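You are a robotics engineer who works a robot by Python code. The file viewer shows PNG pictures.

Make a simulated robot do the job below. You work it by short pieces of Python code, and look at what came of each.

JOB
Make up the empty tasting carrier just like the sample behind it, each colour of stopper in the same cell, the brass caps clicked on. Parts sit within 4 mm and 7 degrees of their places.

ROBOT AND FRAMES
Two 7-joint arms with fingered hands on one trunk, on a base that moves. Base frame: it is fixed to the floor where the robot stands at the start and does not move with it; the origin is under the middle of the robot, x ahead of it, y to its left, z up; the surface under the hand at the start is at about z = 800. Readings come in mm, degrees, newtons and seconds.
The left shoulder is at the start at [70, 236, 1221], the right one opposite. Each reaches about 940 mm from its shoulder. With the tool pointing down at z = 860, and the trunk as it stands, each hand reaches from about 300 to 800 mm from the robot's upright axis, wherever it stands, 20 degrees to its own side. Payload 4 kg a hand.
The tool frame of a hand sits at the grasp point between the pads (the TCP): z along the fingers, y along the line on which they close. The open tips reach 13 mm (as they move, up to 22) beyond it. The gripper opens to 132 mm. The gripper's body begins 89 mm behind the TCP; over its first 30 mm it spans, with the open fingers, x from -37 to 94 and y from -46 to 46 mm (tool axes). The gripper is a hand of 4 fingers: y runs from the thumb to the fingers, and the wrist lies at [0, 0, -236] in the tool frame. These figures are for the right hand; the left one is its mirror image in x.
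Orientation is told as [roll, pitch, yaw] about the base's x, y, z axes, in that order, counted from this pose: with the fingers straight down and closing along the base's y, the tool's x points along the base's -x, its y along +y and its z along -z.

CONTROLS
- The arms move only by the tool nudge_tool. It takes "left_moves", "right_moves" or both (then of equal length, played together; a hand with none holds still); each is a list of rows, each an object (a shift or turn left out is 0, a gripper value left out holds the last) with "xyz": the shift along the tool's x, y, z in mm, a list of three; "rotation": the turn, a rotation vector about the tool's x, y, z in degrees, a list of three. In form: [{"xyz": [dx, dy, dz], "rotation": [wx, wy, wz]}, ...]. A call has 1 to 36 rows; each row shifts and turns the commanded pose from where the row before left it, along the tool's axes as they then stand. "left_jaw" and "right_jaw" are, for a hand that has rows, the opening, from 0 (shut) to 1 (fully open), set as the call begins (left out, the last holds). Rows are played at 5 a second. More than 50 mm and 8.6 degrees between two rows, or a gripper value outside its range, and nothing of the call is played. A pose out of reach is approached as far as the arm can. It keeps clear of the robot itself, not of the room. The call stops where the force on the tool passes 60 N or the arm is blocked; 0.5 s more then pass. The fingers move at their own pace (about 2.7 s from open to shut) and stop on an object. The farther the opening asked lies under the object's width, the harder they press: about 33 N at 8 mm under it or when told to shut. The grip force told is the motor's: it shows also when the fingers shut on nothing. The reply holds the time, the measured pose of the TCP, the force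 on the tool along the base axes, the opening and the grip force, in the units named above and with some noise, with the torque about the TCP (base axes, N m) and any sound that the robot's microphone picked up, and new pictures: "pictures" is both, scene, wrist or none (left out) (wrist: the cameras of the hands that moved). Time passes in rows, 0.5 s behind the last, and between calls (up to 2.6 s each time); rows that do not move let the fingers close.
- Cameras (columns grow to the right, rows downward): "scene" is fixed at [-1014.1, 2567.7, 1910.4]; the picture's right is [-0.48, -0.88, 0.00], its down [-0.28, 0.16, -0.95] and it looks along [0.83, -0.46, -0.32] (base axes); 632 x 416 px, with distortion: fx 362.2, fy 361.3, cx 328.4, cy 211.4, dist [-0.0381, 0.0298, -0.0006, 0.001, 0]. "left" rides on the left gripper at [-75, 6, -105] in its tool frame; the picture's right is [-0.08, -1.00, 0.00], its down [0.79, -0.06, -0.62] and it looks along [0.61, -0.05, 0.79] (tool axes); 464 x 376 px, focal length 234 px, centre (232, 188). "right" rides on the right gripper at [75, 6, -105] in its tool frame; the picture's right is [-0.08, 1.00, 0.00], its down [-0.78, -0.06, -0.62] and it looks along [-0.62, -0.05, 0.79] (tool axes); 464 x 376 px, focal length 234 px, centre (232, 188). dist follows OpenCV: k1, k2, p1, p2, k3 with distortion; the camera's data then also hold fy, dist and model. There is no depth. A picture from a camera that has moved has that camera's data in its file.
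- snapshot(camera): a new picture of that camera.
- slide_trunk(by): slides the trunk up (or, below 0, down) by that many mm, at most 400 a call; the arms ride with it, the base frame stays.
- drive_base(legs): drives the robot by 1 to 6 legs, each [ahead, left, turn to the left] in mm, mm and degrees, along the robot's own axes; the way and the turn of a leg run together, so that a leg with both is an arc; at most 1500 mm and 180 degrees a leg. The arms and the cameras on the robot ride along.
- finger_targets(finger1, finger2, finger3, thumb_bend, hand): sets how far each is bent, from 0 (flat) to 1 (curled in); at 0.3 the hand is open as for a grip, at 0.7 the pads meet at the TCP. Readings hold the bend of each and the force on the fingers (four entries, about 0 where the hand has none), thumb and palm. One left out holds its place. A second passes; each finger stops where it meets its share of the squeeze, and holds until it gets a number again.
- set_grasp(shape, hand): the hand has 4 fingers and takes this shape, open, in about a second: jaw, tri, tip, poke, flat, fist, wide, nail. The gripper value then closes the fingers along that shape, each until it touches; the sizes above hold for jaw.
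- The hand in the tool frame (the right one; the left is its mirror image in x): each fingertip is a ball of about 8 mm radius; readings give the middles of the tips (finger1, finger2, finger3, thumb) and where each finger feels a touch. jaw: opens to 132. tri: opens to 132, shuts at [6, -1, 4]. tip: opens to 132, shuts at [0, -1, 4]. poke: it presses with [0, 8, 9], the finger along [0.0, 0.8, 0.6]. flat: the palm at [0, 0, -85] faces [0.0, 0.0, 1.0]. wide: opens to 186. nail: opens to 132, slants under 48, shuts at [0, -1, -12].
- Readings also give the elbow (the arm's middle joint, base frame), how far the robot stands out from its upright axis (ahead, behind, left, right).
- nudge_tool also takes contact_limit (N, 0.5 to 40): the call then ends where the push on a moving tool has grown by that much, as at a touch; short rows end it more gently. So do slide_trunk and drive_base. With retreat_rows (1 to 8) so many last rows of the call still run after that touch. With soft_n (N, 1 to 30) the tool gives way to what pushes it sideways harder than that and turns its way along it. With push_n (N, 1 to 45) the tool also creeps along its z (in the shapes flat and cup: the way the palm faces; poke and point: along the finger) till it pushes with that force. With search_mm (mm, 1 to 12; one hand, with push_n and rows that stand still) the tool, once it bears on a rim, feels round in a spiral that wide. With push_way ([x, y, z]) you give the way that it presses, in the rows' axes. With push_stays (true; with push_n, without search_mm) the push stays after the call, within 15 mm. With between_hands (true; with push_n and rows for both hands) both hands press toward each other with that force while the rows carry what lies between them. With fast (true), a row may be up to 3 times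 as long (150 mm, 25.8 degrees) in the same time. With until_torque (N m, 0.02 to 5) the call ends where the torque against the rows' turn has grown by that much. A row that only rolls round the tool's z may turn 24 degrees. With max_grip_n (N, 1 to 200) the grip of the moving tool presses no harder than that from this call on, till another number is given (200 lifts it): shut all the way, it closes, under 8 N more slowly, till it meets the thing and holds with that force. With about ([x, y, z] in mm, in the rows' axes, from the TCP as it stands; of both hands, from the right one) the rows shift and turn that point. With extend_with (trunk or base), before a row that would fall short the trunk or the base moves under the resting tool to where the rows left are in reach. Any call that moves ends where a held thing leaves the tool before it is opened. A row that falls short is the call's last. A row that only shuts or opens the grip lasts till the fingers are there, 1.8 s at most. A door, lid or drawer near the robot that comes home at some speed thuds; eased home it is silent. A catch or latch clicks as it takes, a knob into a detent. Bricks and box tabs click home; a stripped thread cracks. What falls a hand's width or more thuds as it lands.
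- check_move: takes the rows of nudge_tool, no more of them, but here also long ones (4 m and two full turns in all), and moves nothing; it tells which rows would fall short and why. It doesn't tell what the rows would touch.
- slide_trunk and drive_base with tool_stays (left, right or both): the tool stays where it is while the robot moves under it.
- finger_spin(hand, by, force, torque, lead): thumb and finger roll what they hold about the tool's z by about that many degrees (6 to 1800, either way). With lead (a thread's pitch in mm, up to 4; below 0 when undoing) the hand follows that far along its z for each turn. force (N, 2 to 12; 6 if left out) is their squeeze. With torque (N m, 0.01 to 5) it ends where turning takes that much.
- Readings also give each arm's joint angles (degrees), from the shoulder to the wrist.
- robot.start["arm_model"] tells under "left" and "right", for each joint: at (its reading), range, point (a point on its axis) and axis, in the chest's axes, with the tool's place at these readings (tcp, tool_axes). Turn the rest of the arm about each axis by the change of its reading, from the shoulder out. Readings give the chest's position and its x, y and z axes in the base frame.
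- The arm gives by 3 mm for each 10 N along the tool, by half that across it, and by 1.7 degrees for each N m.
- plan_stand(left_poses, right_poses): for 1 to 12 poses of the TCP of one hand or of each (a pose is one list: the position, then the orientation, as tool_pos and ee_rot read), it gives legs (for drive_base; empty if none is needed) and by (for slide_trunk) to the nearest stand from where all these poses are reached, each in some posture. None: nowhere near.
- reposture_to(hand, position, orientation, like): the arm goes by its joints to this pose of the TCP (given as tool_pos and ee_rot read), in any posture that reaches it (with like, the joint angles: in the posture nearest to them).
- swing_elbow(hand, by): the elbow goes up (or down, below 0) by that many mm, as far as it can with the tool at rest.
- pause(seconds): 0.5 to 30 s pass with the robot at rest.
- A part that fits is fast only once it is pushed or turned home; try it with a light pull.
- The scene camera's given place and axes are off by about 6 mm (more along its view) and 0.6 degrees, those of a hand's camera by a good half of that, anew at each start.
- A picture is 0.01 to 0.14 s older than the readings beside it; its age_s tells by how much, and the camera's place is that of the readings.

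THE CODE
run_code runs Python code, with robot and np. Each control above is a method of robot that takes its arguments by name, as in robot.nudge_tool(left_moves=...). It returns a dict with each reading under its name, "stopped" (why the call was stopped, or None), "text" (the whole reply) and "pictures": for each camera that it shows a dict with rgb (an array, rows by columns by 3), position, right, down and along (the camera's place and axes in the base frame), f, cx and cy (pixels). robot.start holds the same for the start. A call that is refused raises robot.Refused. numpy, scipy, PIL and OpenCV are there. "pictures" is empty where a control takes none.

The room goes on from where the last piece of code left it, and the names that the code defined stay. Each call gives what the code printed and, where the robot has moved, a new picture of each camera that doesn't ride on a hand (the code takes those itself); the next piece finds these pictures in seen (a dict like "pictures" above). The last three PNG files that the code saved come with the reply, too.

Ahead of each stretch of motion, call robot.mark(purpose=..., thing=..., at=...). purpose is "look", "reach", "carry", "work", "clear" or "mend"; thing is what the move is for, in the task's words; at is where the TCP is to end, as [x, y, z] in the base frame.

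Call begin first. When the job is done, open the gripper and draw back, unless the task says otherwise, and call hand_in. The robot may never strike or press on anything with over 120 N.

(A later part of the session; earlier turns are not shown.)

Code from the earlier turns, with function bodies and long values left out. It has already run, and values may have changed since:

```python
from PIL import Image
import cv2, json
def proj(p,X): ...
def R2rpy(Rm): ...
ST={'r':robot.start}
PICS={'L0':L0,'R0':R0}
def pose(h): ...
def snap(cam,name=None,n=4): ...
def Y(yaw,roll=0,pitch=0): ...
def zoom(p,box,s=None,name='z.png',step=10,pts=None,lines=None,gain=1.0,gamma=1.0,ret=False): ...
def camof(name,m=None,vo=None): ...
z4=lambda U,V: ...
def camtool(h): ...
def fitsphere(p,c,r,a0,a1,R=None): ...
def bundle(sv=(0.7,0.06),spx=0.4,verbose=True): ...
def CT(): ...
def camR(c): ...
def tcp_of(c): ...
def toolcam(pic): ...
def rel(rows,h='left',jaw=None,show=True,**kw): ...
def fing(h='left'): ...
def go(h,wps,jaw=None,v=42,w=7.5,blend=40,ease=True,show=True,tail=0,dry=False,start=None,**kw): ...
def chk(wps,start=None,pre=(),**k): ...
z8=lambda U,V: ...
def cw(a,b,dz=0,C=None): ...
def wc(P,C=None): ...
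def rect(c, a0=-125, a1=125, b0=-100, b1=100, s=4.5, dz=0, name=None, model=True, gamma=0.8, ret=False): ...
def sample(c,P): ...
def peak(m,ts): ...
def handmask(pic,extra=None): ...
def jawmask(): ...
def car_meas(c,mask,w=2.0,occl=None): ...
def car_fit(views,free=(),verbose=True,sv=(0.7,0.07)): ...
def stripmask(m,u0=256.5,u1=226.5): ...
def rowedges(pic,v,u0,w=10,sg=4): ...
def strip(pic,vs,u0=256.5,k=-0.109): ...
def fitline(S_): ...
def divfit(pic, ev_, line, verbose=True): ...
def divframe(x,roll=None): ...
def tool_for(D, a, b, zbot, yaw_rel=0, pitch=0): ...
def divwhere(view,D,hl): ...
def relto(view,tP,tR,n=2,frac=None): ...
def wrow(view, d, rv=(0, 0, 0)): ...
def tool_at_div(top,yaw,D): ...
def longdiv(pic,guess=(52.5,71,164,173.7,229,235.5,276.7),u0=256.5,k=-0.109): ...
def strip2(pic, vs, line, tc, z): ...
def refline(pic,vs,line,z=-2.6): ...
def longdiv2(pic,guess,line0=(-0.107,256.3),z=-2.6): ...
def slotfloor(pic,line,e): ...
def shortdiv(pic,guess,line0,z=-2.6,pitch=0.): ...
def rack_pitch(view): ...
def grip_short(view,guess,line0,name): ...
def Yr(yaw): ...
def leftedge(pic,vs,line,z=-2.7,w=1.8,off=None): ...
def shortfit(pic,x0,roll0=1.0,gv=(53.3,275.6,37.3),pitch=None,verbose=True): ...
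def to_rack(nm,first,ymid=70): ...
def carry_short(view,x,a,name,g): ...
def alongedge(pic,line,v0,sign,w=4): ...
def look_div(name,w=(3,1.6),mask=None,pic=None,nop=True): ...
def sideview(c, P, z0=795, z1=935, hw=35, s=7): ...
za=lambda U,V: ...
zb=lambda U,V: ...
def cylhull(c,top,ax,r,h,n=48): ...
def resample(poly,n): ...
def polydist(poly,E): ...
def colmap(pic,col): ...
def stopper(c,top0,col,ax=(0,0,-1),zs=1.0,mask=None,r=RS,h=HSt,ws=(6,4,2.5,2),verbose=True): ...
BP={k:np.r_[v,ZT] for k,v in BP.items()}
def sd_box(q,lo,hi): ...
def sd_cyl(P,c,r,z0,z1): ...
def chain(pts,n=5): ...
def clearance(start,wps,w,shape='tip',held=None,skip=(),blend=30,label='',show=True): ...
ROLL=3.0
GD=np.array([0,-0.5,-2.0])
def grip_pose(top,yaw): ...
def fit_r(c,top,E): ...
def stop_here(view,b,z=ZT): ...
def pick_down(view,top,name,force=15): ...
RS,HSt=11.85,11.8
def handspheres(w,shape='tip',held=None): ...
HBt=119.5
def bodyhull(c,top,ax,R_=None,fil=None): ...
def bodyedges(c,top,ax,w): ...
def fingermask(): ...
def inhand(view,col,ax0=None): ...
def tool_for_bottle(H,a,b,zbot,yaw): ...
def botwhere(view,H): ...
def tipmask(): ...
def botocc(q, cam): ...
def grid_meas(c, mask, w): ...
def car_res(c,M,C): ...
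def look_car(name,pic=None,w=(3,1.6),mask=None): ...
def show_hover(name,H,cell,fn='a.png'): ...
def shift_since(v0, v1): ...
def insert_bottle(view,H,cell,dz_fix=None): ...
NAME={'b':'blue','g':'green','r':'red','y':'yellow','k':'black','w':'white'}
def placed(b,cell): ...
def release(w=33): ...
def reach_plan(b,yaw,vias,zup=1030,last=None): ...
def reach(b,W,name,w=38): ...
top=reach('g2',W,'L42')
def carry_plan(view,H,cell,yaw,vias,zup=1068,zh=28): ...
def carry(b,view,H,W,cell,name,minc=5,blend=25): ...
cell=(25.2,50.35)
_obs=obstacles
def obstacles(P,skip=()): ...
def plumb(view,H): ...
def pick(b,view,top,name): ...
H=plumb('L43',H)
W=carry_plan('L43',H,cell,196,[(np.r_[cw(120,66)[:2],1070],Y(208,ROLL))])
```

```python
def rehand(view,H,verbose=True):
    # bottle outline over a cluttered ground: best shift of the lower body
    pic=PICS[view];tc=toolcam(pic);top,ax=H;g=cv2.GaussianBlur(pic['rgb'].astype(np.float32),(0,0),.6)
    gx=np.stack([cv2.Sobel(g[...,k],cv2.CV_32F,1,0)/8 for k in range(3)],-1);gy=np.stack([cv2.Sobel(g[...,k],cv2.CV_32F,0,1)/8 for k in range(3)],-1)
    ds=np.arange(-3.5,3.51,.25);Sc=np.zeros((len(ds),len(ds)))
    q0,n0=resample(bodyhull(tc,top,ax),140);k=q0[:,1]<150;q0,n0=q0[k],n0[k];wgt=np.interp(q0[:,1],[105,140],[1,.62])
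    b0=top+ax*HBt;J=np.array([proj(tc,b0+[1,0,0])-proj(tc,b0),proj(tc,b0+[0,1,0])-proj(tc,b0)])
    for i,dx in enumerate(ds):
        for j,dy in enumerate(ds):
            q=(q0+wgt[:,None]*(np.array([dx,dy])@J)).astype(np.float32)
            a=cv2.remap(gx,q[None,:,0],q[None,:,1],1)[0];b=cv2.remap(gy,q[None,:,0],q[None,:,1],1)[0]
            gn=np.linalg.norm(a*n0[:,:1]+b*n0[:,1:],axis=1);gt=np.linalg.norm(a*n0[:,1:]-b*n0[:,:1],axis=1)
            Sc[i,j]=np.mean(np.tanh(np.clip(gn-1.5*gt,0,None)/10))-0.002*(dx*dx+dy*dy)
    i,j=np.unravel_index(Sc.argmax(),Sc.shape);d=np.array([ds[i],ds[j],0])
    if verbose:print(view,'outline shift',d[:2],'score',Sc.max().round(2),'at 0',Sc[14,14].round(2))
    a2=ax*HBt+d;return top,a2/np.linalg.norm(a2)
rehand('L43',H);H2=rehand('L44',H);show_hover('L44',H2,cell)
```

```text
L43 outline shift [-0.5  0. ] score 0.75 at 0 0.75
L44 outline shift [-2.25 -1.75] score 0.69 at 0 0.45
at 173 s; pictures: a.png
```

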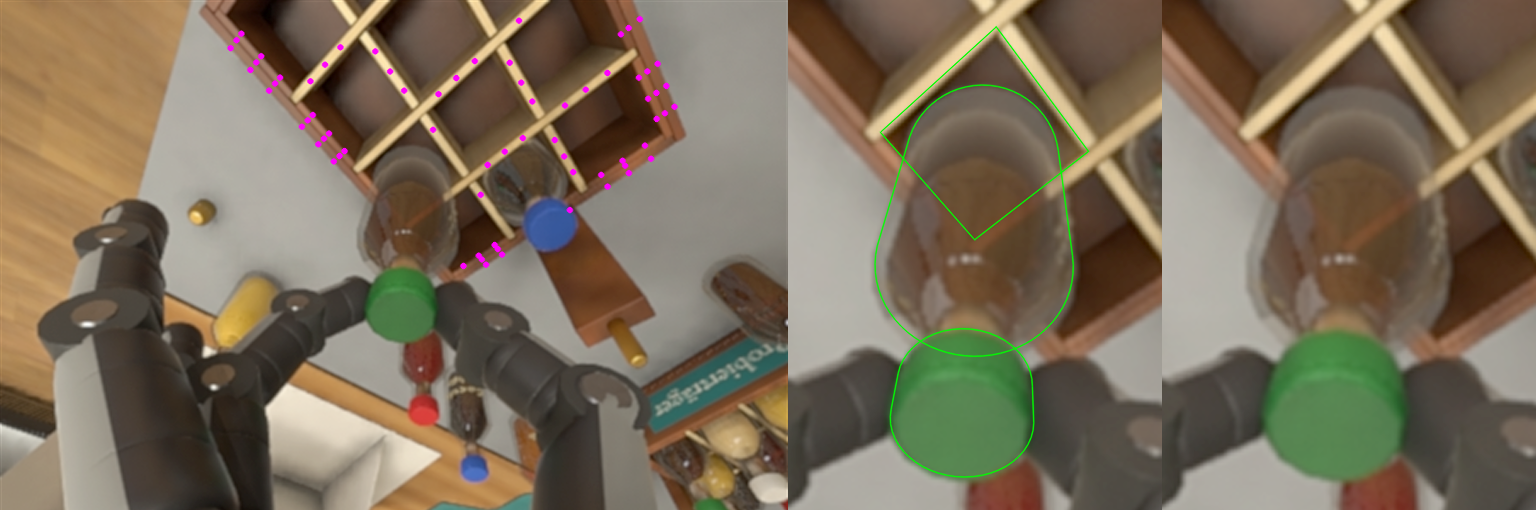

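```python
def rehand(view,H,verbose=True):
    pic=PICS[view];tc=toolcam(pic);top,ax=H;g=cv2.GaussianBlur(pic['rgb'].astype(np.float32),(0,0),.6)
    gx=np.stack([cv2.Sobel(g[...,k],cv2.CV_32F,1,0)/8 for k in range(3)],-1);gy=np.stack([cv2.Sobel(g[...,k],cv2.CV_32F,0,1)/8 for k in range(3)],-1)
    ds=np.arange(-3.5,3.51,.25);rs=np.arange(-.25,1.6,.25);Sc=np.zeros((len(ds),len(ds),len(rs)))
    q0,n0=resample(bodyhull(tc,top,ax),140);k=q0[:,1]<150;q0,n0=q0[k],n0[k];wgt=np.interp(q0[:,1],[105,140],[1,.62])
    b0=top+ax*HBt;J=np.array([proj(tc,b0+[1,0,0])-proj(tc,b0),proj(tc,b0+[0,1,0])-proj(tc,b0)])
    for i,dx in enumerate(ds):
        for j,dy in enumerate(ds):
            q=(q0+wgt[:,None]*(np.array([dx,dy])@J)+rs[:,None,None]*n0).astype(np.float32)
            a=cv2.remap(gx,q[...,0],q[...,1],1);b=cv2.remap(gy,q[...,0],q[...,1],1)
            gn=np.linalg.norm(a*n0[:,:1]+b*n0[:,1:],axis=2);gt=np.linalg.norm(a*n0[:,1:]-b*n0[:,:1],axis=2)
            Sc[i,j]=np.mean(np.tanh(np.clip(gn-1.5*gt,0,None)/12),1)-0.003*(dx*dx+dy*dy)
    i,j,k=np.unravel_index(Sc.argmax(),Sc.shape);d=np.array([ds[i],ds[j],0])
    if verbose:print(view,'outline shift',d[:2],'dr',rs[k],'score',Sc.max().round(2),'at 0',Sc[14,14].max().round(2))
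    a2=ax*HBt+d;return top,a2/np.linalg.norm(a2)
rehand('L43',H);H2=rehand('L44',H);show_hover('L44',H2,cell)
Image.fromarray(np.hstack([zoom(PICS[p],(195,75,285,205),6.5,ret=True,gamma=.8) for p in('L43','L44')])).save('b.png')
```

```text
L43 outline shift [ 0.5  -0.25] dr 0.75 score 0.73 at 0 0.73
L44 outline shift [-1.   -1.75] dr 0.75 score 0.73 at 0 0.47
at 173 s; pictures: a.png, b.png
```

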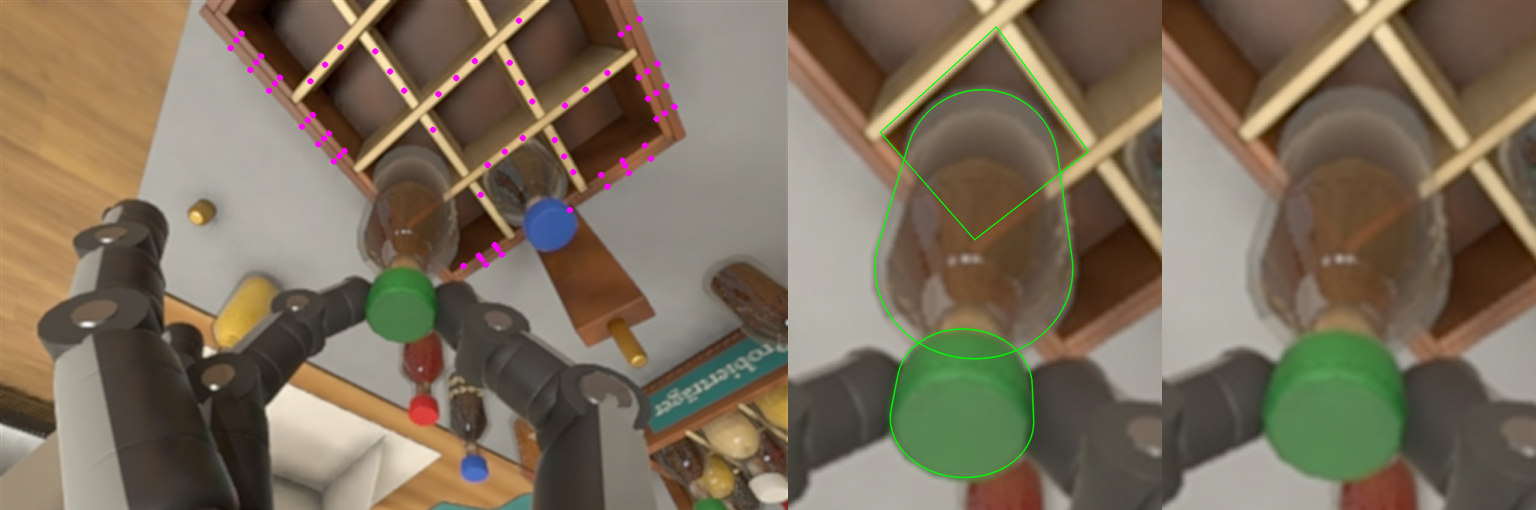

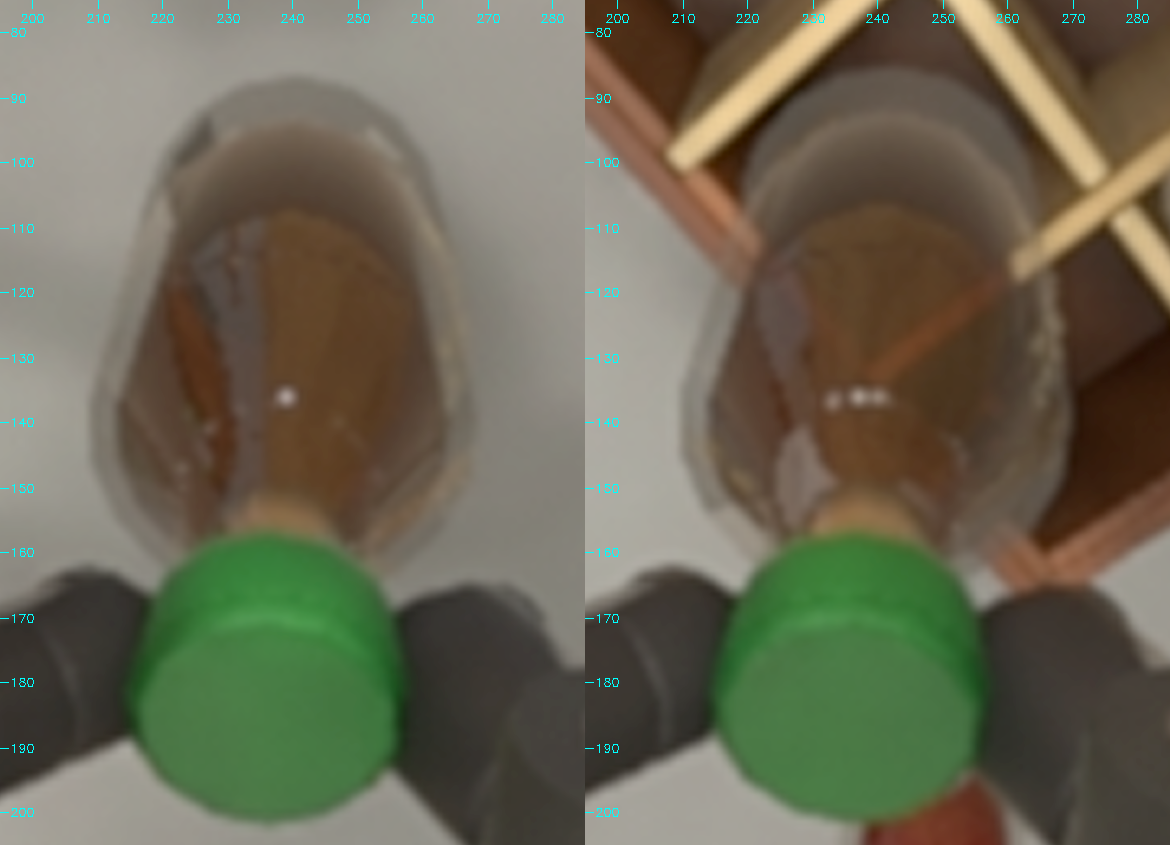

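```python
zb=insert_bottle('L44',H2,cell)
L45=look_car('L45');botwhere('L45',H2);show_hover('L45',H2,cell)
```

```text
bottle top [ 23.19  51.01 147.23] bottom [23.4  49.51 27.74]
t 178.0 stopped stopped in row 23 (left hand): the force on the tool changed by as much as was asked; the commanded pose now lies on the row's line, as far along as the tool got base [53.5, -327.9, -27.9] chest [58.8, -331.0, 1392.0]
left pos [633.0, -547.2, 927.0] rot [3.7, 0.5, -164.6] F [0.9, 1.0, -1.4] T [0.01, 0.0, 0.0] w 17.8 gf 14.6 q [89.6, 10.3, -121.6, 68.4, -56.5, 9.2, 105.2]
  >> left joints allow a turn about the tool's z of: [290.0, -80.0]
  >> stopped in row 23 (left hand): the force on the tool changed by as much as was asked; the commanded pose now lies on the row's line, as far along as the tool got
bottom now at -55.6
L45 n [19, 36] med 0.2 voff [-1.77  1.16 -0.2  -0.02  0.02  0.04]
bottle top [25.87 51.43 63.29] bottom [ 26.39  51.64 -56.21]
at 178 s; pictures: scene, a.png
```

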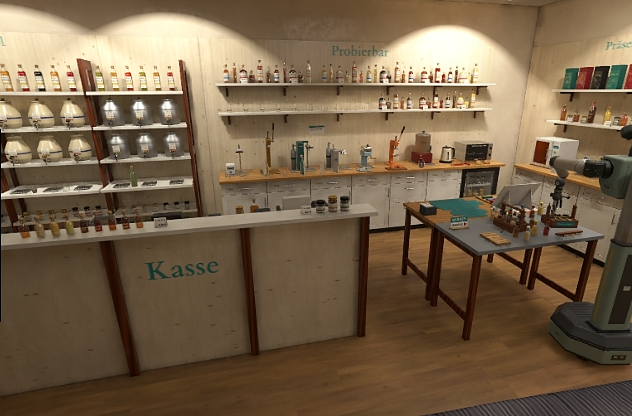

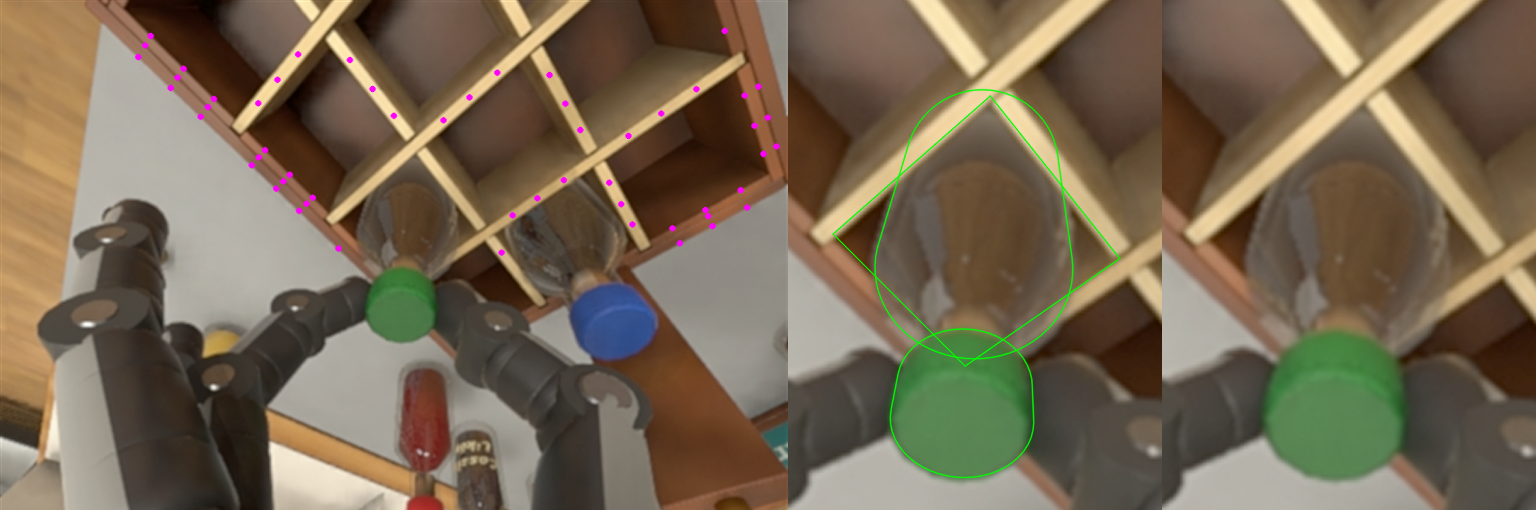

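```python
def insert_bottle(view,H,cell):
    P,Rt=tcp_of(camof(view));yaw=R2rpy(Rt)[2];t,b=botwhere(view,H)
    d=np.array(cell)-b[:2];d=d*max(0.55,1-0.6/np.linalg.norm(d))   # the arm overshoots small steps a little
    z1=min(7,b[2]-3);tP,tR=tool_for_bottle(H,b[0]+d[0],b[1]+d[1],z1,yaw)
    n=max(2,int(np.ceil(np.linalg.norm(tP-P)/5)));rows=relto(view,tP,tR,n)
    dn=tuple(tR.T@np.array([0,0,-1.]));step=lambda d:tuple(d*np.array(dn))
    rest=z1+56-9-8;k=int(np.ceil(rest/5));rows+=[step(3)]*3+[step(rest/k)]*k+[step(2.5)]*5
    rel(rows,contact_limit=3,show=False);r=ST['r'];P2=np.array(r['left_tool_pos']);zb=b[2]+P2[2]-P[2];print(r['stopped'][:18] if r['stopped'] else None,'of',len(rows),'F',r['left_contact_force'],'bottom now at',round(zb,1));return zb
placed('g2',(25.9,51.2))
for y in(106,150,196):print(y,clearance(tool_for_bottle(H,-25.2,0,-56,y),[],34,skip=('box',),label='cell'))
P0,_=pose('left');gP,gR=grip_pose(BP['r2'],196)
W=[(P0+[0,0,45],pose('left')[1]),(P0+[15,5,75],gR),(gP+[-15,-8,70],gR),(gP+[0,0,28],gR)]
assert clearance(pose('left'),W,38,skip=('in_g2',))>5
release();top=reach('r2',W,'L46')
```

```text
cell clearance {'posts': (11.5, 0.0, [23.0, 66.0, -36.0])}
106 11.5
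cell clearance {'posts': (-2.9, 0.0, [23.0, 80.0, -37.0])}
150 -2.9
cell clearance {'posts': (11.4, 0.0, [-23.0, 66.0, -36.0])}
196 11.4
 clearance {'in_b1': (11.9, 0.0, [0.0, -38.0, -15.0])}
open 35.5 [[-23.3, 103.0, -12.3], [-0.2, 25.7, 3.7], [22.2, 99.9, -8.6], [0.8, -26.5, 3.4]]
t 182.6 stopped None base [53.5, -327.9, -27.9] chest [57.1, -331.3, 1390.3]
left pos [780.9, -476.6, 947.2] rot [3.0, -0.1, -163.7] F [-0.2, -0.6, -1.0] T [-0.01, -0.01, 0.03] w 39.3 gf 0.0 q [86.6, 6.6, -131.6, 32.5, -57.4, 32.6, 81.9]
  >> left joints allow a turn about the tool's z of: [270.0, -100.0]
stopper [ 781.27 -476.06  921.5 ] n 70 med res 0.21 mean -0.09
in tool [ 0.04 -2.02 24.91] moved [-0.23  1.44 -0.  ]
at 183 s; pictures: scene, a.png
```

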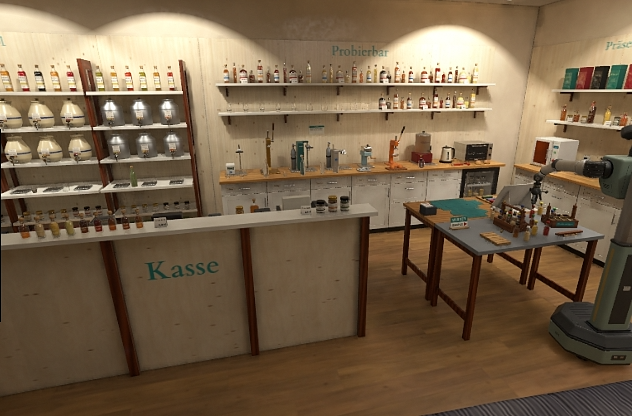

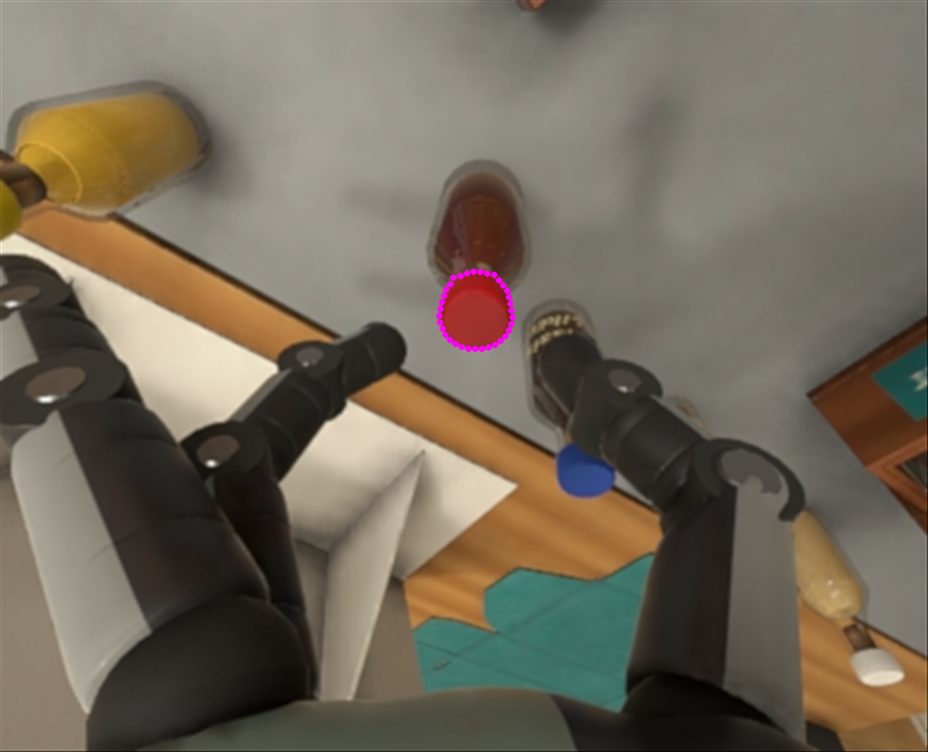

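```python
def pick_down(view,top,name,force=15):
    P,Rt=tcp_of(camof(view));yaw=R2rpy(Rt)[2];gP,gR=grip_pose(top,yaw);rows=relto(view,gP,gR,4);print('down',np.round(np.sum(rows,0),2))
    assert np.linalg.norm(np.sum(rows,0)[:2])<9
    t=robot.check_move(left_moves=[{'xyz':list(map(float,r[:3])),'rotation':list(map(float,r[3:]))} for r in rows])['text'];assert t.startswith('every row'),t
    rel(rows,contact_limit=4,show=False);assert not ST['r']['stopped'],ST['r']['stopped']
    rel([(0,0,0)]*3,jaw=0,max_grip_n=force)
    return snap('left',name)
def carry(b,view,H,W,cell,name,minc=5,blend=25):
    st=tcp_of(camof(view));assert clearance(st,W,24,held='bottle',skip=('table',),blend=blend)>minc
    robot.mark(purpose='carry',thing=NAME[b[0]]+'-stoppered bottle',at=[float(a) for a in cw(*cell,61.5)])
    go('left',W,v=38,blend=blend,tail=2,start=st)
    look_car(name);shift_since(view,name);rehand(view,H);H2=rehand(name,H);botwhere(name,H2);show_hover(name,H2,cell);return H2
H=pick('r2','L46',top,'L47');cell=(-25.2,0)
W=carry_plan('L47',H,cell,106,[],zup=1070)
W[1]=(W[1][0],Y(180,ROLL));W[2]=(W[2][0],Y(114,ROLL))
H2=carry('r2','L47',H,W,cell,'L48')
```

```text
down [ 0.02 -1.52 26.91  0.04  0.1   0.01]
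t 187.1 stopped None base [53.5, -327.9, -27.9] chest [57.4, -331.5, 1390.2]
left pos [782.5, -476.3, 919.4] rot [3.0, -0.2, -163.7] F [0.5, 0.4, -0.4] T [-0.01, 0.0, 0.01] w 18.6 gf 14.6 q [82.6, 4.1, -134.7, 26.5, -54.7, 35.4, 82.1]
  >> left joints allow a turn about the tool's z of: [270.0, -90.0]
L47 top [-0.33 -0.95 -1.98] bottom [ -1.05  -7.56 117.33] body n 52 med 0.22 mean 0.11 shift from plumb [-0.84 -0.41]
 clearance {}
t 191.5 stopped None base [53.5, -327.9, -27.9] chest [56.7, -331.8, 1390.2]
left pos [563.9, -569.2, 1012.2] rot [2.9, 0.1, 106.1] F [0.1, -0.2, -2.2] T [-0.01, 0.0, -0.05] w 18.5 gf 15.4 q [103.6, 5.8, -125.4, 81.3, -56.5, 20.6, 31.1]
  >> left joints allow a turn about the tool's z of: [210.0, -150.0]
L48 n [36, 47] med 0.19 voff [-0.93  1.47  0.18 -0.01  0.02  0.01]
shift body/stopper (du,dv,score) [(0.9, 1.6, 0.72), (0.3, -0.1, 0.57)]
L47 outline shift [ 0.25 -0.25] dr 0.5 score 0.78 at 0 0.77
L48 outline shift [ 1.5  -1.25] dr 1.25 score 0.42 at 0 0.28
bottle top [-26.46   0.62 148.11] bottom [-26.65   2.75  28.63]
at 191 s; pictures: scene, a.png
```

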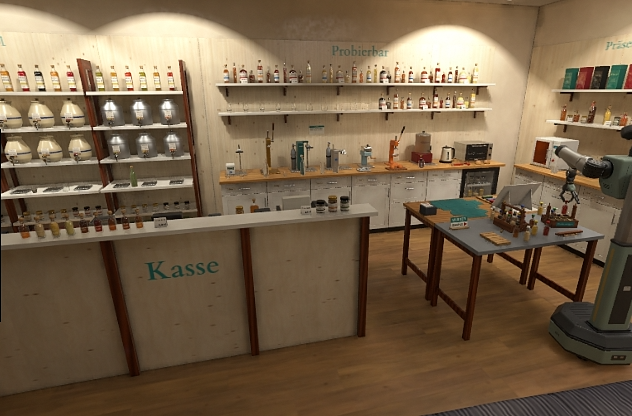

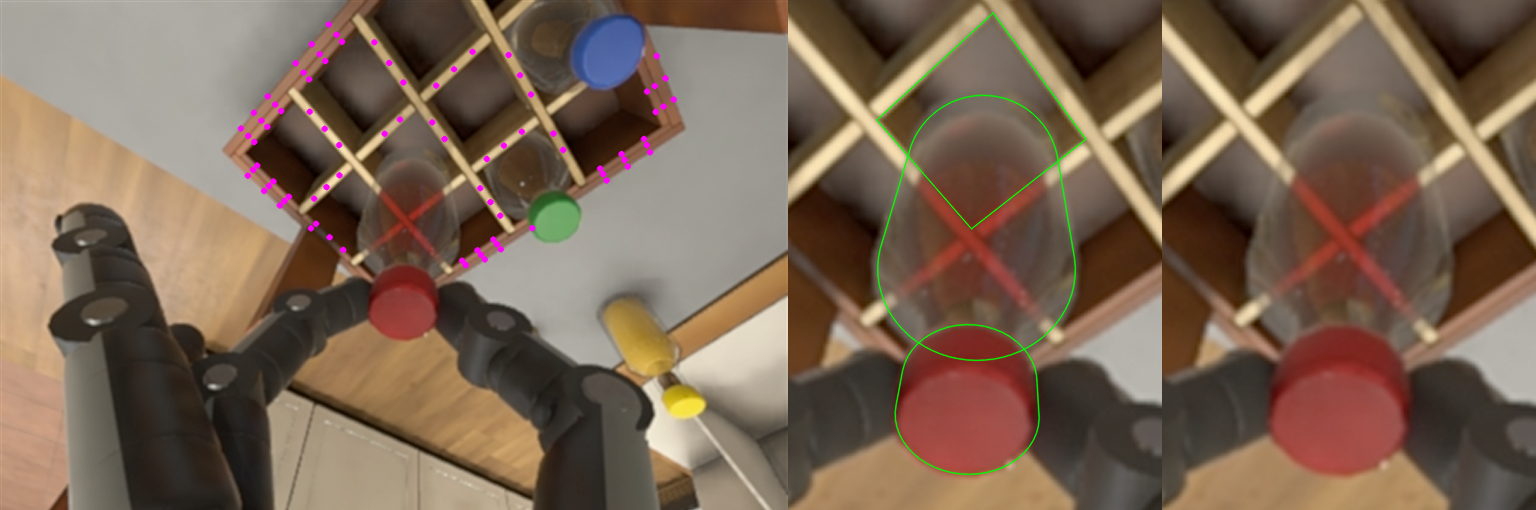

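```python
def finish(b,view,H,cell,name):
    zb=insert_bottle(view,H,cell);look_car(name);t,bt=botwhere(name,H);show_hover(name,H,cell)
    assert bt[2]<-53,bt
    placed(b,t[:2])
finish('r2','L48',H2,cell,'L49')
```

```text
bottle top [-26.46   0.62 148.11] bottom [-26.65   2.75  28.63]
stopped in row 23  of 23 F [-0.2, 0.3, -0.5] bottom now at -55.5
L49 n [22, 35] med 0.14 voff [-0.56  0.45  0.41 -0.01  0.02 -0.06]
bottle top [-26.13   0.93  63.5 ] bottom [-25.98   0.45 -56.  ]
at 197 s; pictures: scene, a.png
```

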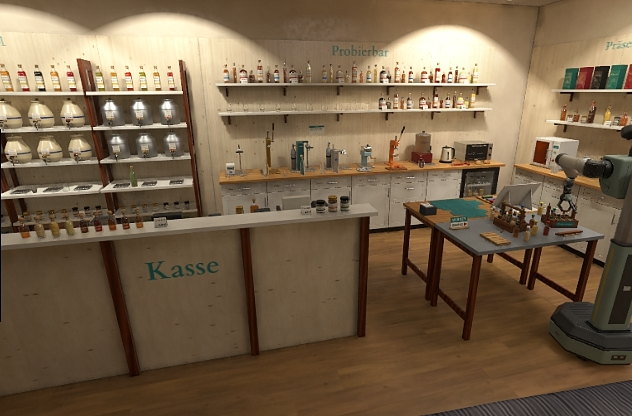

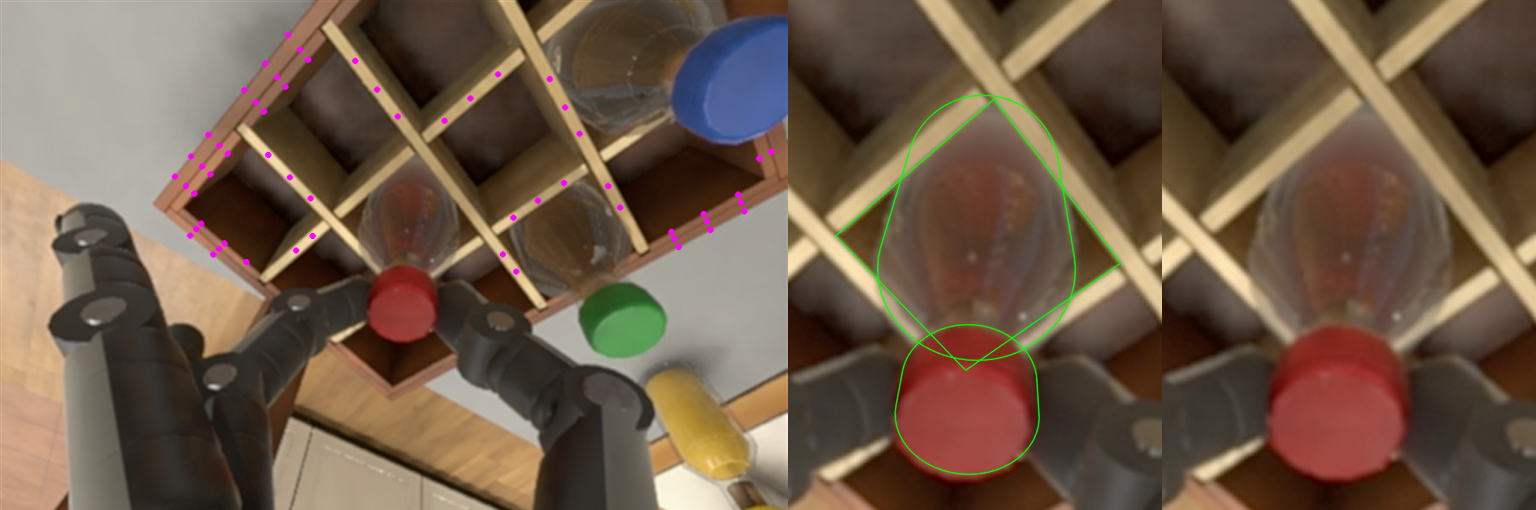

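```python
P0,R0_=pose('left');gP,gR=grip_pose(BP['y1'],78)
W=[(P0+[0,0,55],R0_),(P0+[-40,70,75],Y(100,ROLL)),((520,-330,1000),Y(88,ROLL)),(gP+[-3,-15,70],gR),(gP+[0,0,28],gR)]
assert clearance(pose('left'),W,38,skip=('in_r2',))>5
go('left',W,dry=True)
release();top=reach('y1',W,'L50')
```

```text
clearance {'posts': (8.2, 0.0, [23.0, 66.0, -36.0])}
15 ['every row is in reach', 'left fingertips at the last pose, as now bent (base frame): [[446.0, -87.0, 950.0], [513.0, -124.0, 941.0], [447.0, -134.0, 946.0], [546.0, -131.0, 941.0]]']
open 34.8 [[-22.7, 97.1, -8.2], [-0.2, 24.9, 5.6], [23.3, 98.4, -7.4], [0.1, -25.7, 3.1]]
t 202.5 stopped None base [53.5, -328.0, -27.9] chest [56.4, -328.1, 1388.6]
left pos [529.4, -127.0, 945.3] rot [2.9, 0.2, 77.9] F [0.5, -0.2, -0.2] T [-0.05, -0.04, 0.01] w 38.6 gf 0.1 q [99.1, 81.5, -127.7, 123.4, -66.2, -11.7, -35.5]
  >> left joints allow a turn about the tool's z of: [130.0, -200.0]
stopper [ 529.6  -125.43  921.5 ] n 70 med res 0.24 mean 0.03
in tool [ 0.32 -2.43 23.07] moved [-0.1   3.47  0.  ]
at 202 s; pictures: scene, a.png
```

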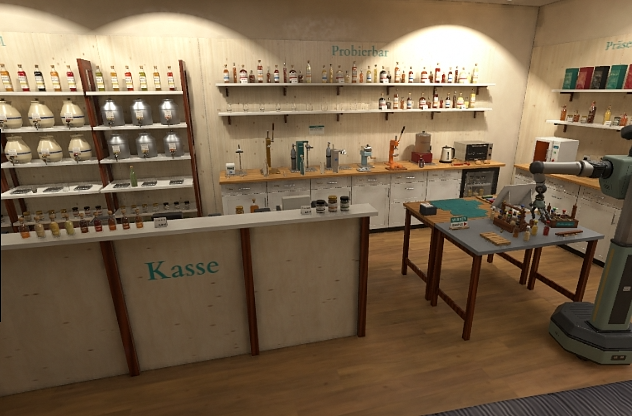

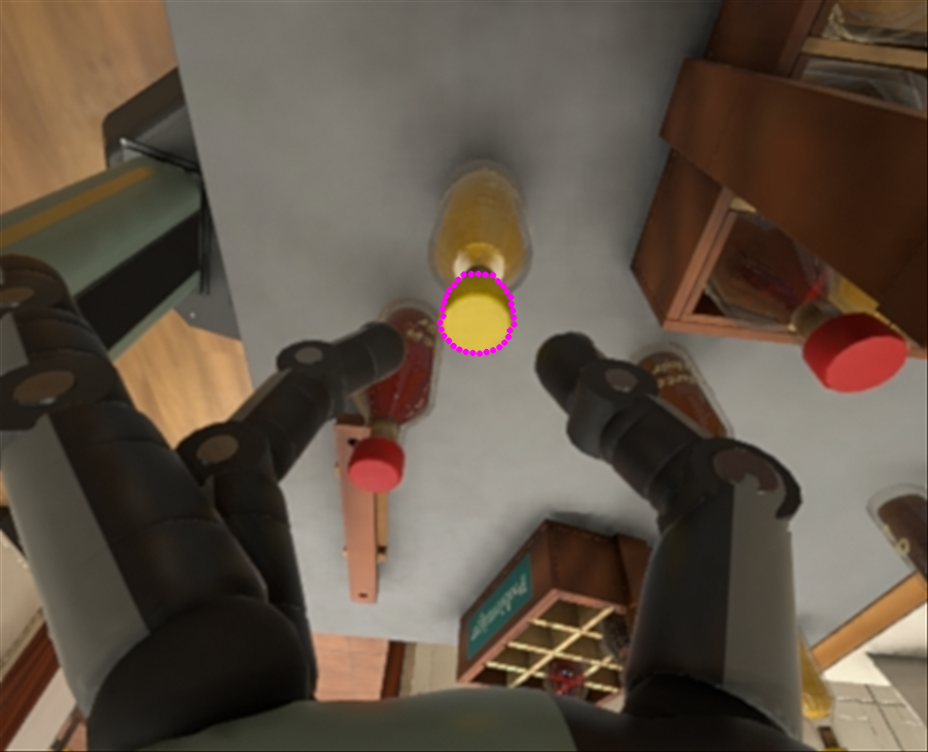

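```python
top=top+tcp_of(camof('L50'))[1]@np.array([0.3,0,0.4])
H=pick('y1','L50',top,'L51');cell=(-75.55,0)
P0,R0_=tcp_of(camof('L51'));tP,tR=tool_for_bottle(H,-71,0,28,61)
W=[(P0+[0,0,45],R0_),(P0+[18,-45,85],Y(76,ROLL)),((548,-290,1015),Y(70,ROLL)),((505,-500,1018),Y(63,ROLL)),(np.r_[cw(-68,-55)[:2],1018],tR),(tP,tR)]
st=(P0,R0_);clearance(st,W,24,held='bottle',skip=('table',),blend=25);go('left',W,dry=True,start=st,v=38,blend=25)
```

```text
down [ 0.67 -1.95 25.47 -0.09 -0.27 -0.01]
t 206.6 stopped None base [53.5, -327.9, -27.9] chest [56.4, -328.1, 1383.2]
left pos [529.7, -126.9, 919.1] rot [2.9, 0.2, 77.9] F [0.5, 0.7, 0.1] T [-0.01, 0.01, 0.0] w 17.3 gf 14.7 q [93.5, 79.8, -125.7, 121.4, -62.9, -13.2, -36.4]
  >> left joints allow a turn about the tool's z of: [130.0, -200.0]
L51 top [ 0.66 -1.3  -2.1 ] bottom [ -3.22  -7.32 117.18] body n 30 med 0.35 mean 0.00 shift from plumb [-3.4   0.06]
NOT PLUMB [-3.4   0.06  0.  ]
 clearance {'in_r2': (12.1, 1.0, [-16.0, -6.0, 112.0]), 'posts': (7.5, 1.0, [16.0, -6.0, 112.0])}
17 ['every row is in reach', 'left fingertips at the last pose, as now bent (base frame): [[470.0, -542.0, 1017.0], [527.0, -600.0, 1005.0], [448.0, -582.0, 1019.0], [556.0, -616.0, 1005.0]]']
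at 207 s; pictures: scene
```

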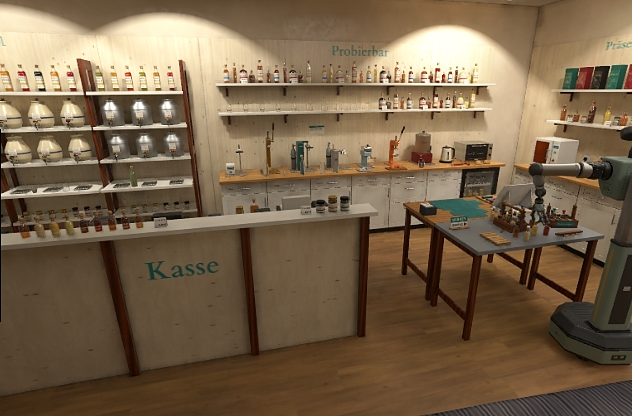

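```python
def inhand2(view,col):
    pic=PICS[view];tc=toolcam(pic);ax=tcp_of(camof(view))[1].T@np.array([0,0,-1.])
    top,E=stopper(tc,GD,col,ax=ax,zs=0.15,r=RS,h=HSt,ws=(5,3,2),verbose=False);top=top+[-0.5,0,0]
    H=(top,ax);H1=rehand(view,H);sh=(H1[1]-ax)*HBt;sh[2]=0
    if np.linalg.norm(sh)<1.6:H=(top+0.5*sh,ax)
    print(view,'top',H[0]);return H
def pick(b,view,top,name):
    robot.mark(purpose='reach',thing=NAME[b[0]]+'-stoppered bottle',at=[float(a) for a in top-[0,0,2]])
    pick_down(view,top,name);w=ST['r']['left_grip_width'];assert 15<w<23,w
    BP.pop(b,None);return inhand2(name,b[0])
H=inhand2('L51','y');tc=toolcam(PICS['L51']);hl=bodyhull(tc,*H)
Image.fromarray(np.hstack([zoom(PICS['L51'],(195,75,285,205),6.5,ret=True,gamma=.8,lines=l) for l in(None,[np.r_[hl,hl[:1]]])])).save('b.png')
```

```text
L51 outline shift [0. 0.] dr 0.75 score 0.39 at 0 0.39
L51 top [ 0.16 -1.3  -2.1 ]
at 207 s; pictures: b.png
```

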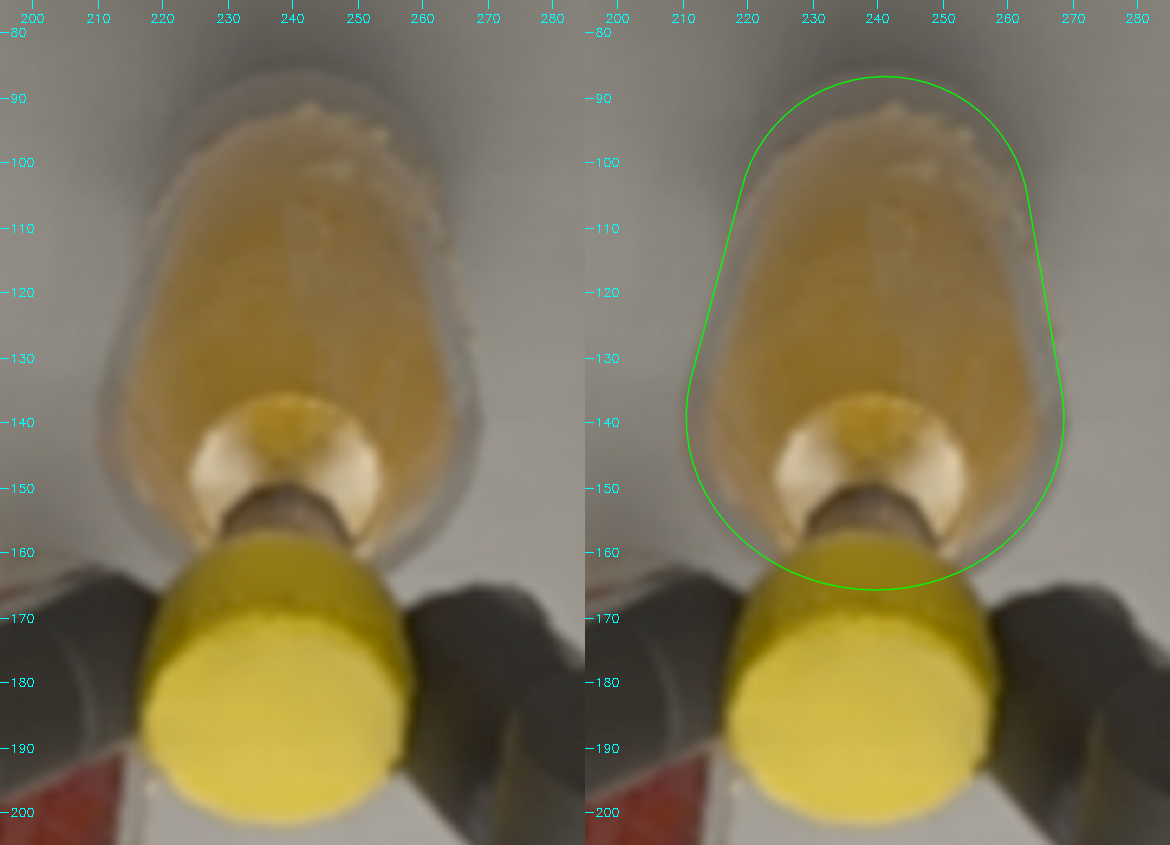

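```python
tP,tR=tool_for_bottle(H,-71,0,30,61)
W[-2]=(np.r_[cw(-68,-55)[:2],1020],tR);W[-1]=(tP,tR)
H2=carry('y1','L51',H,W,cell,'L52')
```

```text
clearance {'in_r2': (11.0, 1.0, [-16.0, -6.0, 112.0]), 'posts': (10.2, 1.0, [16.0, -6.0, 112.0])}
t 211.2 stopped None base [53.5, -328.0, -27.9] chest [58.3, -332.2, 1390.3]
left pos [539.8, -606.8, 1010.9] rot [3.0, 0.2, 61.0] F [-0.8, -1.8, -2.4] T [0.03, -0.03, 0.0] w 15.8 gf 14.9 q [96.3, 0.1, -114.4, 70.5, -69.5, 16.6, -19.6]
  >> left joints allow a turn about the tool's z of: [170.0, -200.0]
L52 n [27, 40] med 0.09 voff [-0.29  0.24  0.69 -0.02 -0.01  0.02]
shift body/stopper (du,dv,score) [(1.9, 1.2, 0.68), (1.0, -1.1, 0.47)]
L51 outline shift [0. 0.] dr 0.75 score 0.39 at 0 0.39
L52 outline shift [ 0.5  -1.25] dr 0.5 score 0.55 at 0 0.43
bottle top [-73.11   0.65 147.21] bottom [-73.58   1.77  27.71]
at 211 s; pictures: scene, a.png
```

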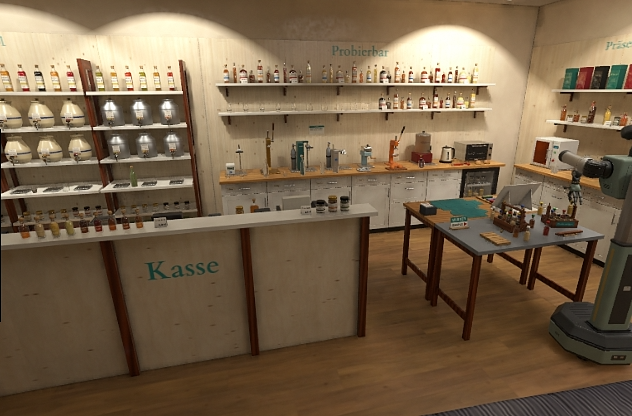

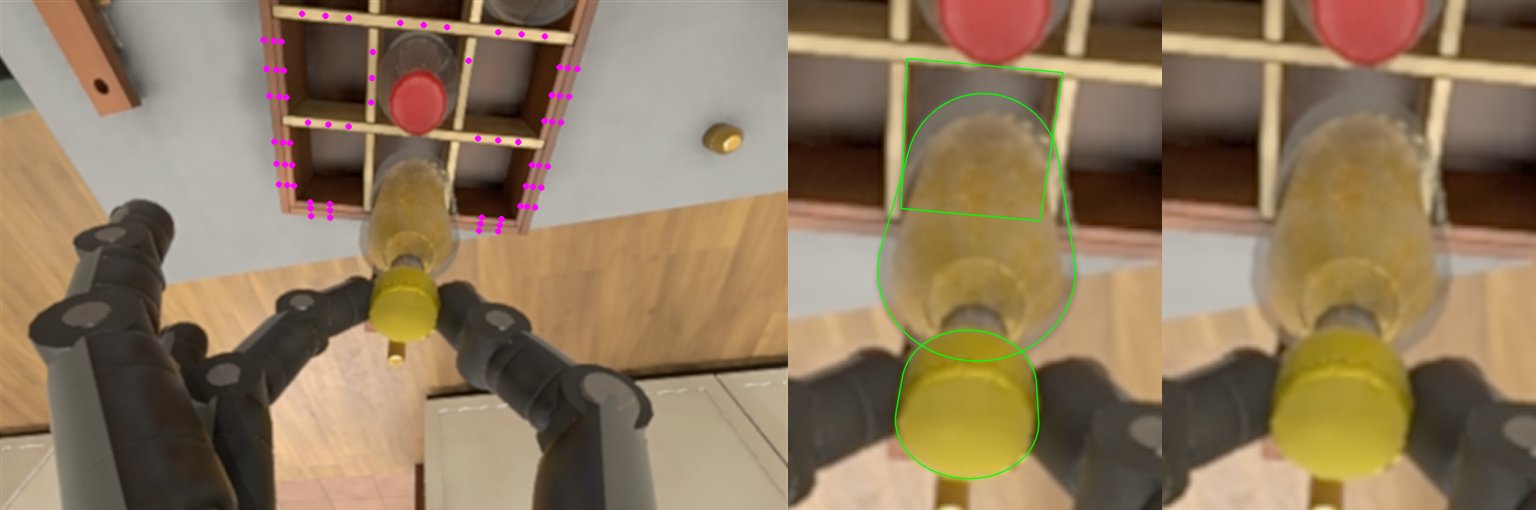

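```python
def settop(H,d):
    b=H[0]+H[1]*HBt;t=H[0]+np.array(d);a=b-t;return t,a/np.linalg.norm(a)
H2=settop(H2,(-0.3,-0.5,0))
finish('y1','L52',H2,cell,'L53');fing()
```

```text
bottle top [-72.81   1.15 147.18] bottom [-73.58   1.77  27.68]
stopped in row 23  of 23 F [0.5, -0.2, -1.9] bottom now at -54.9
L53 n [16, 40] med 0.1 voff [-0.23 -0.62  1.63  0.    0.   -0.02]
bottle top [-74.96   1.3   63.9 ] bottom [-74.62   1.48 -55.6 ]
tips [[-23.3, 78.3, 4.3], [-0.1, 13.3, 5.2], [23.2, 76.7, 4.3], [0.3, -18.4, 2.9]] ff [0.0, 13.1, 0.0, 0.0, 13.3, 0.0] bend [0.27, 0.66, 0.27, 0.64]
at 216 s; pictures: scene, a.png
```

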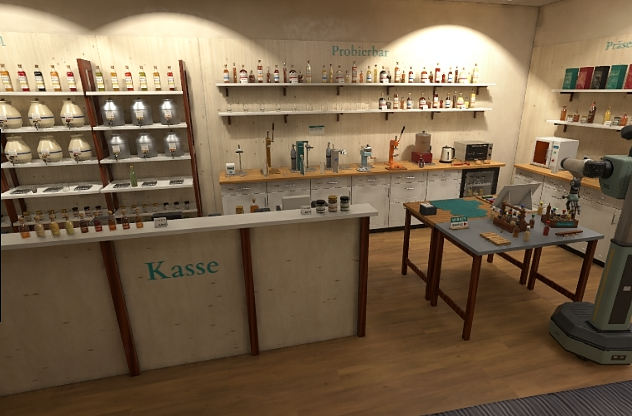

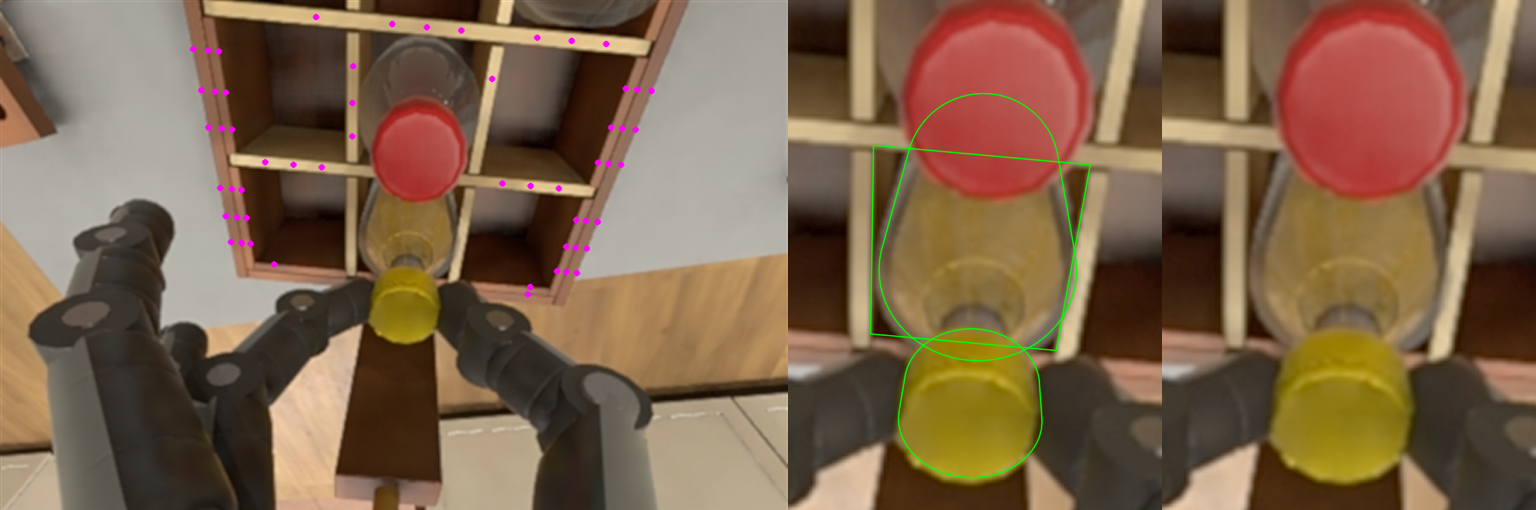

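```python
for b in('k1','w1','r1','g1'):print(b,[(y,clearance(grip_pose(BP[b],y),[],38,skip=(b,),show=False)) for y in range(0,170,15)])
P0,R0_=pose('left');gP,gR=grip_pose(BP['k1'],68)
W=[(P0+[0,0,45],R0_),(P0+[-25,45,80],R0_),((520,-400,1000),Y(63,ROLL)),((535,-150,985),Y(66,ROLL)),(gP+[-12,-25,60],gR),(gP+[0,0,28],gR)]
clearance(pose('left'),W,38,skip=('in_y1',));go('left',W,dry=True)
```

```text
k1 [(0, 14), (15, 14), (30, 14), (45, 14), (60, 7.7), (75, -8.2), (90, -2.6), (105, -8.2), (120, -4.3), (135, 14), (150, 14), (165, 14)]
w1 [(0, 14), (15, 14), (30, 14), (45, 14), (60, 14), (75, 14), (90, 14), (105, 14), (120, 14), (135, 14), (150, 14), (165, 14)]
r1 [(0, 14), (15, 14), (30, 14), (45, 14), (60, 14), (75, 14), (90, 14), (105, 14), (120, 14), (135, 14), (150, 14), (165, 14)]
g1 [(0, -8.6), (15, -4.3), (30, 14), (45, 14), (60, 14), (75, 14), (90, 14), (105, 14), (120, 14), (135, 14), (150, 14), (165, 14)]
 clearance {}
19 ['every row is in reach', 'left fingertips at the last pose, as now bent (base frame): [[507.0, 92.0, 948.0], [558.0, 47.0, 943.0], [491.0, 49.0, 948.0], [587.0, 35.0, 943.0]]']
at 216 s; pictures: scene
```

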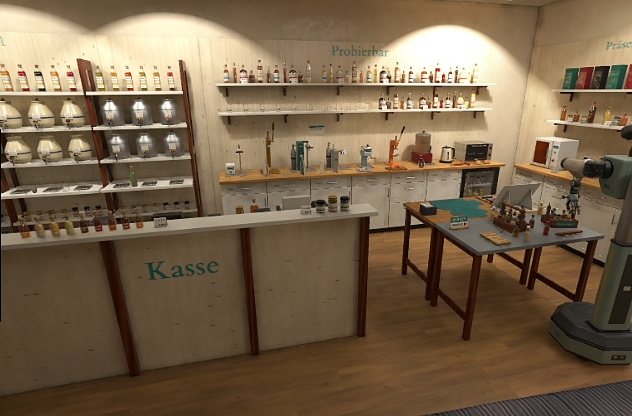

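```python
gP,gR=grip_pose(BP['k1'],45)
W=[(P0+[0,0,45],R0_),(P0+[-25,45,80],R0_),((520,-400,1000),Y(57,ROLL)),((535,-150,985),Y(50,ROLL)),(gP+[-12,-25,60],gR),(gP+[0,0,28],gR)]
assert clearance(pose('left'),W,38,skip=('in_y1',))>5
release();top=reach('k1',W,'L54')
```

```text
clearance {}
open 33.9 [[-23.1, 101.1, -9.9], [-0.1, 24.0, 5.0], [23.2, 101.1, -10.2], [0.7, -25.5, 2.7]]
t 223.6 stopped None base [53.5, -327.9, -27.9] chest [56.5, -328.5, 1393.8]
left pos [568.8, 40.2, 946.6] rot [3.2, 0.1, 45.2] F [-1.0, -0.1, -0.2] T [-0.01, -0.02, 0.01] w 38.2 gf 0.0 q [95.6, 99.5, -120.0, 106.7, -69.8, -8.2, -100.6]
  >> left joints allow a turn about the tool's z of: [70.0, -270.0]
stopper [571.37  42.75 921.5 ] n 70 med res 0.12 mean -0.02
in tool [-2.8  -1.69 25.4 ] moved [ 0.07  1.05 -0.  ]
at 224 s; pictures: scene, a.png
```

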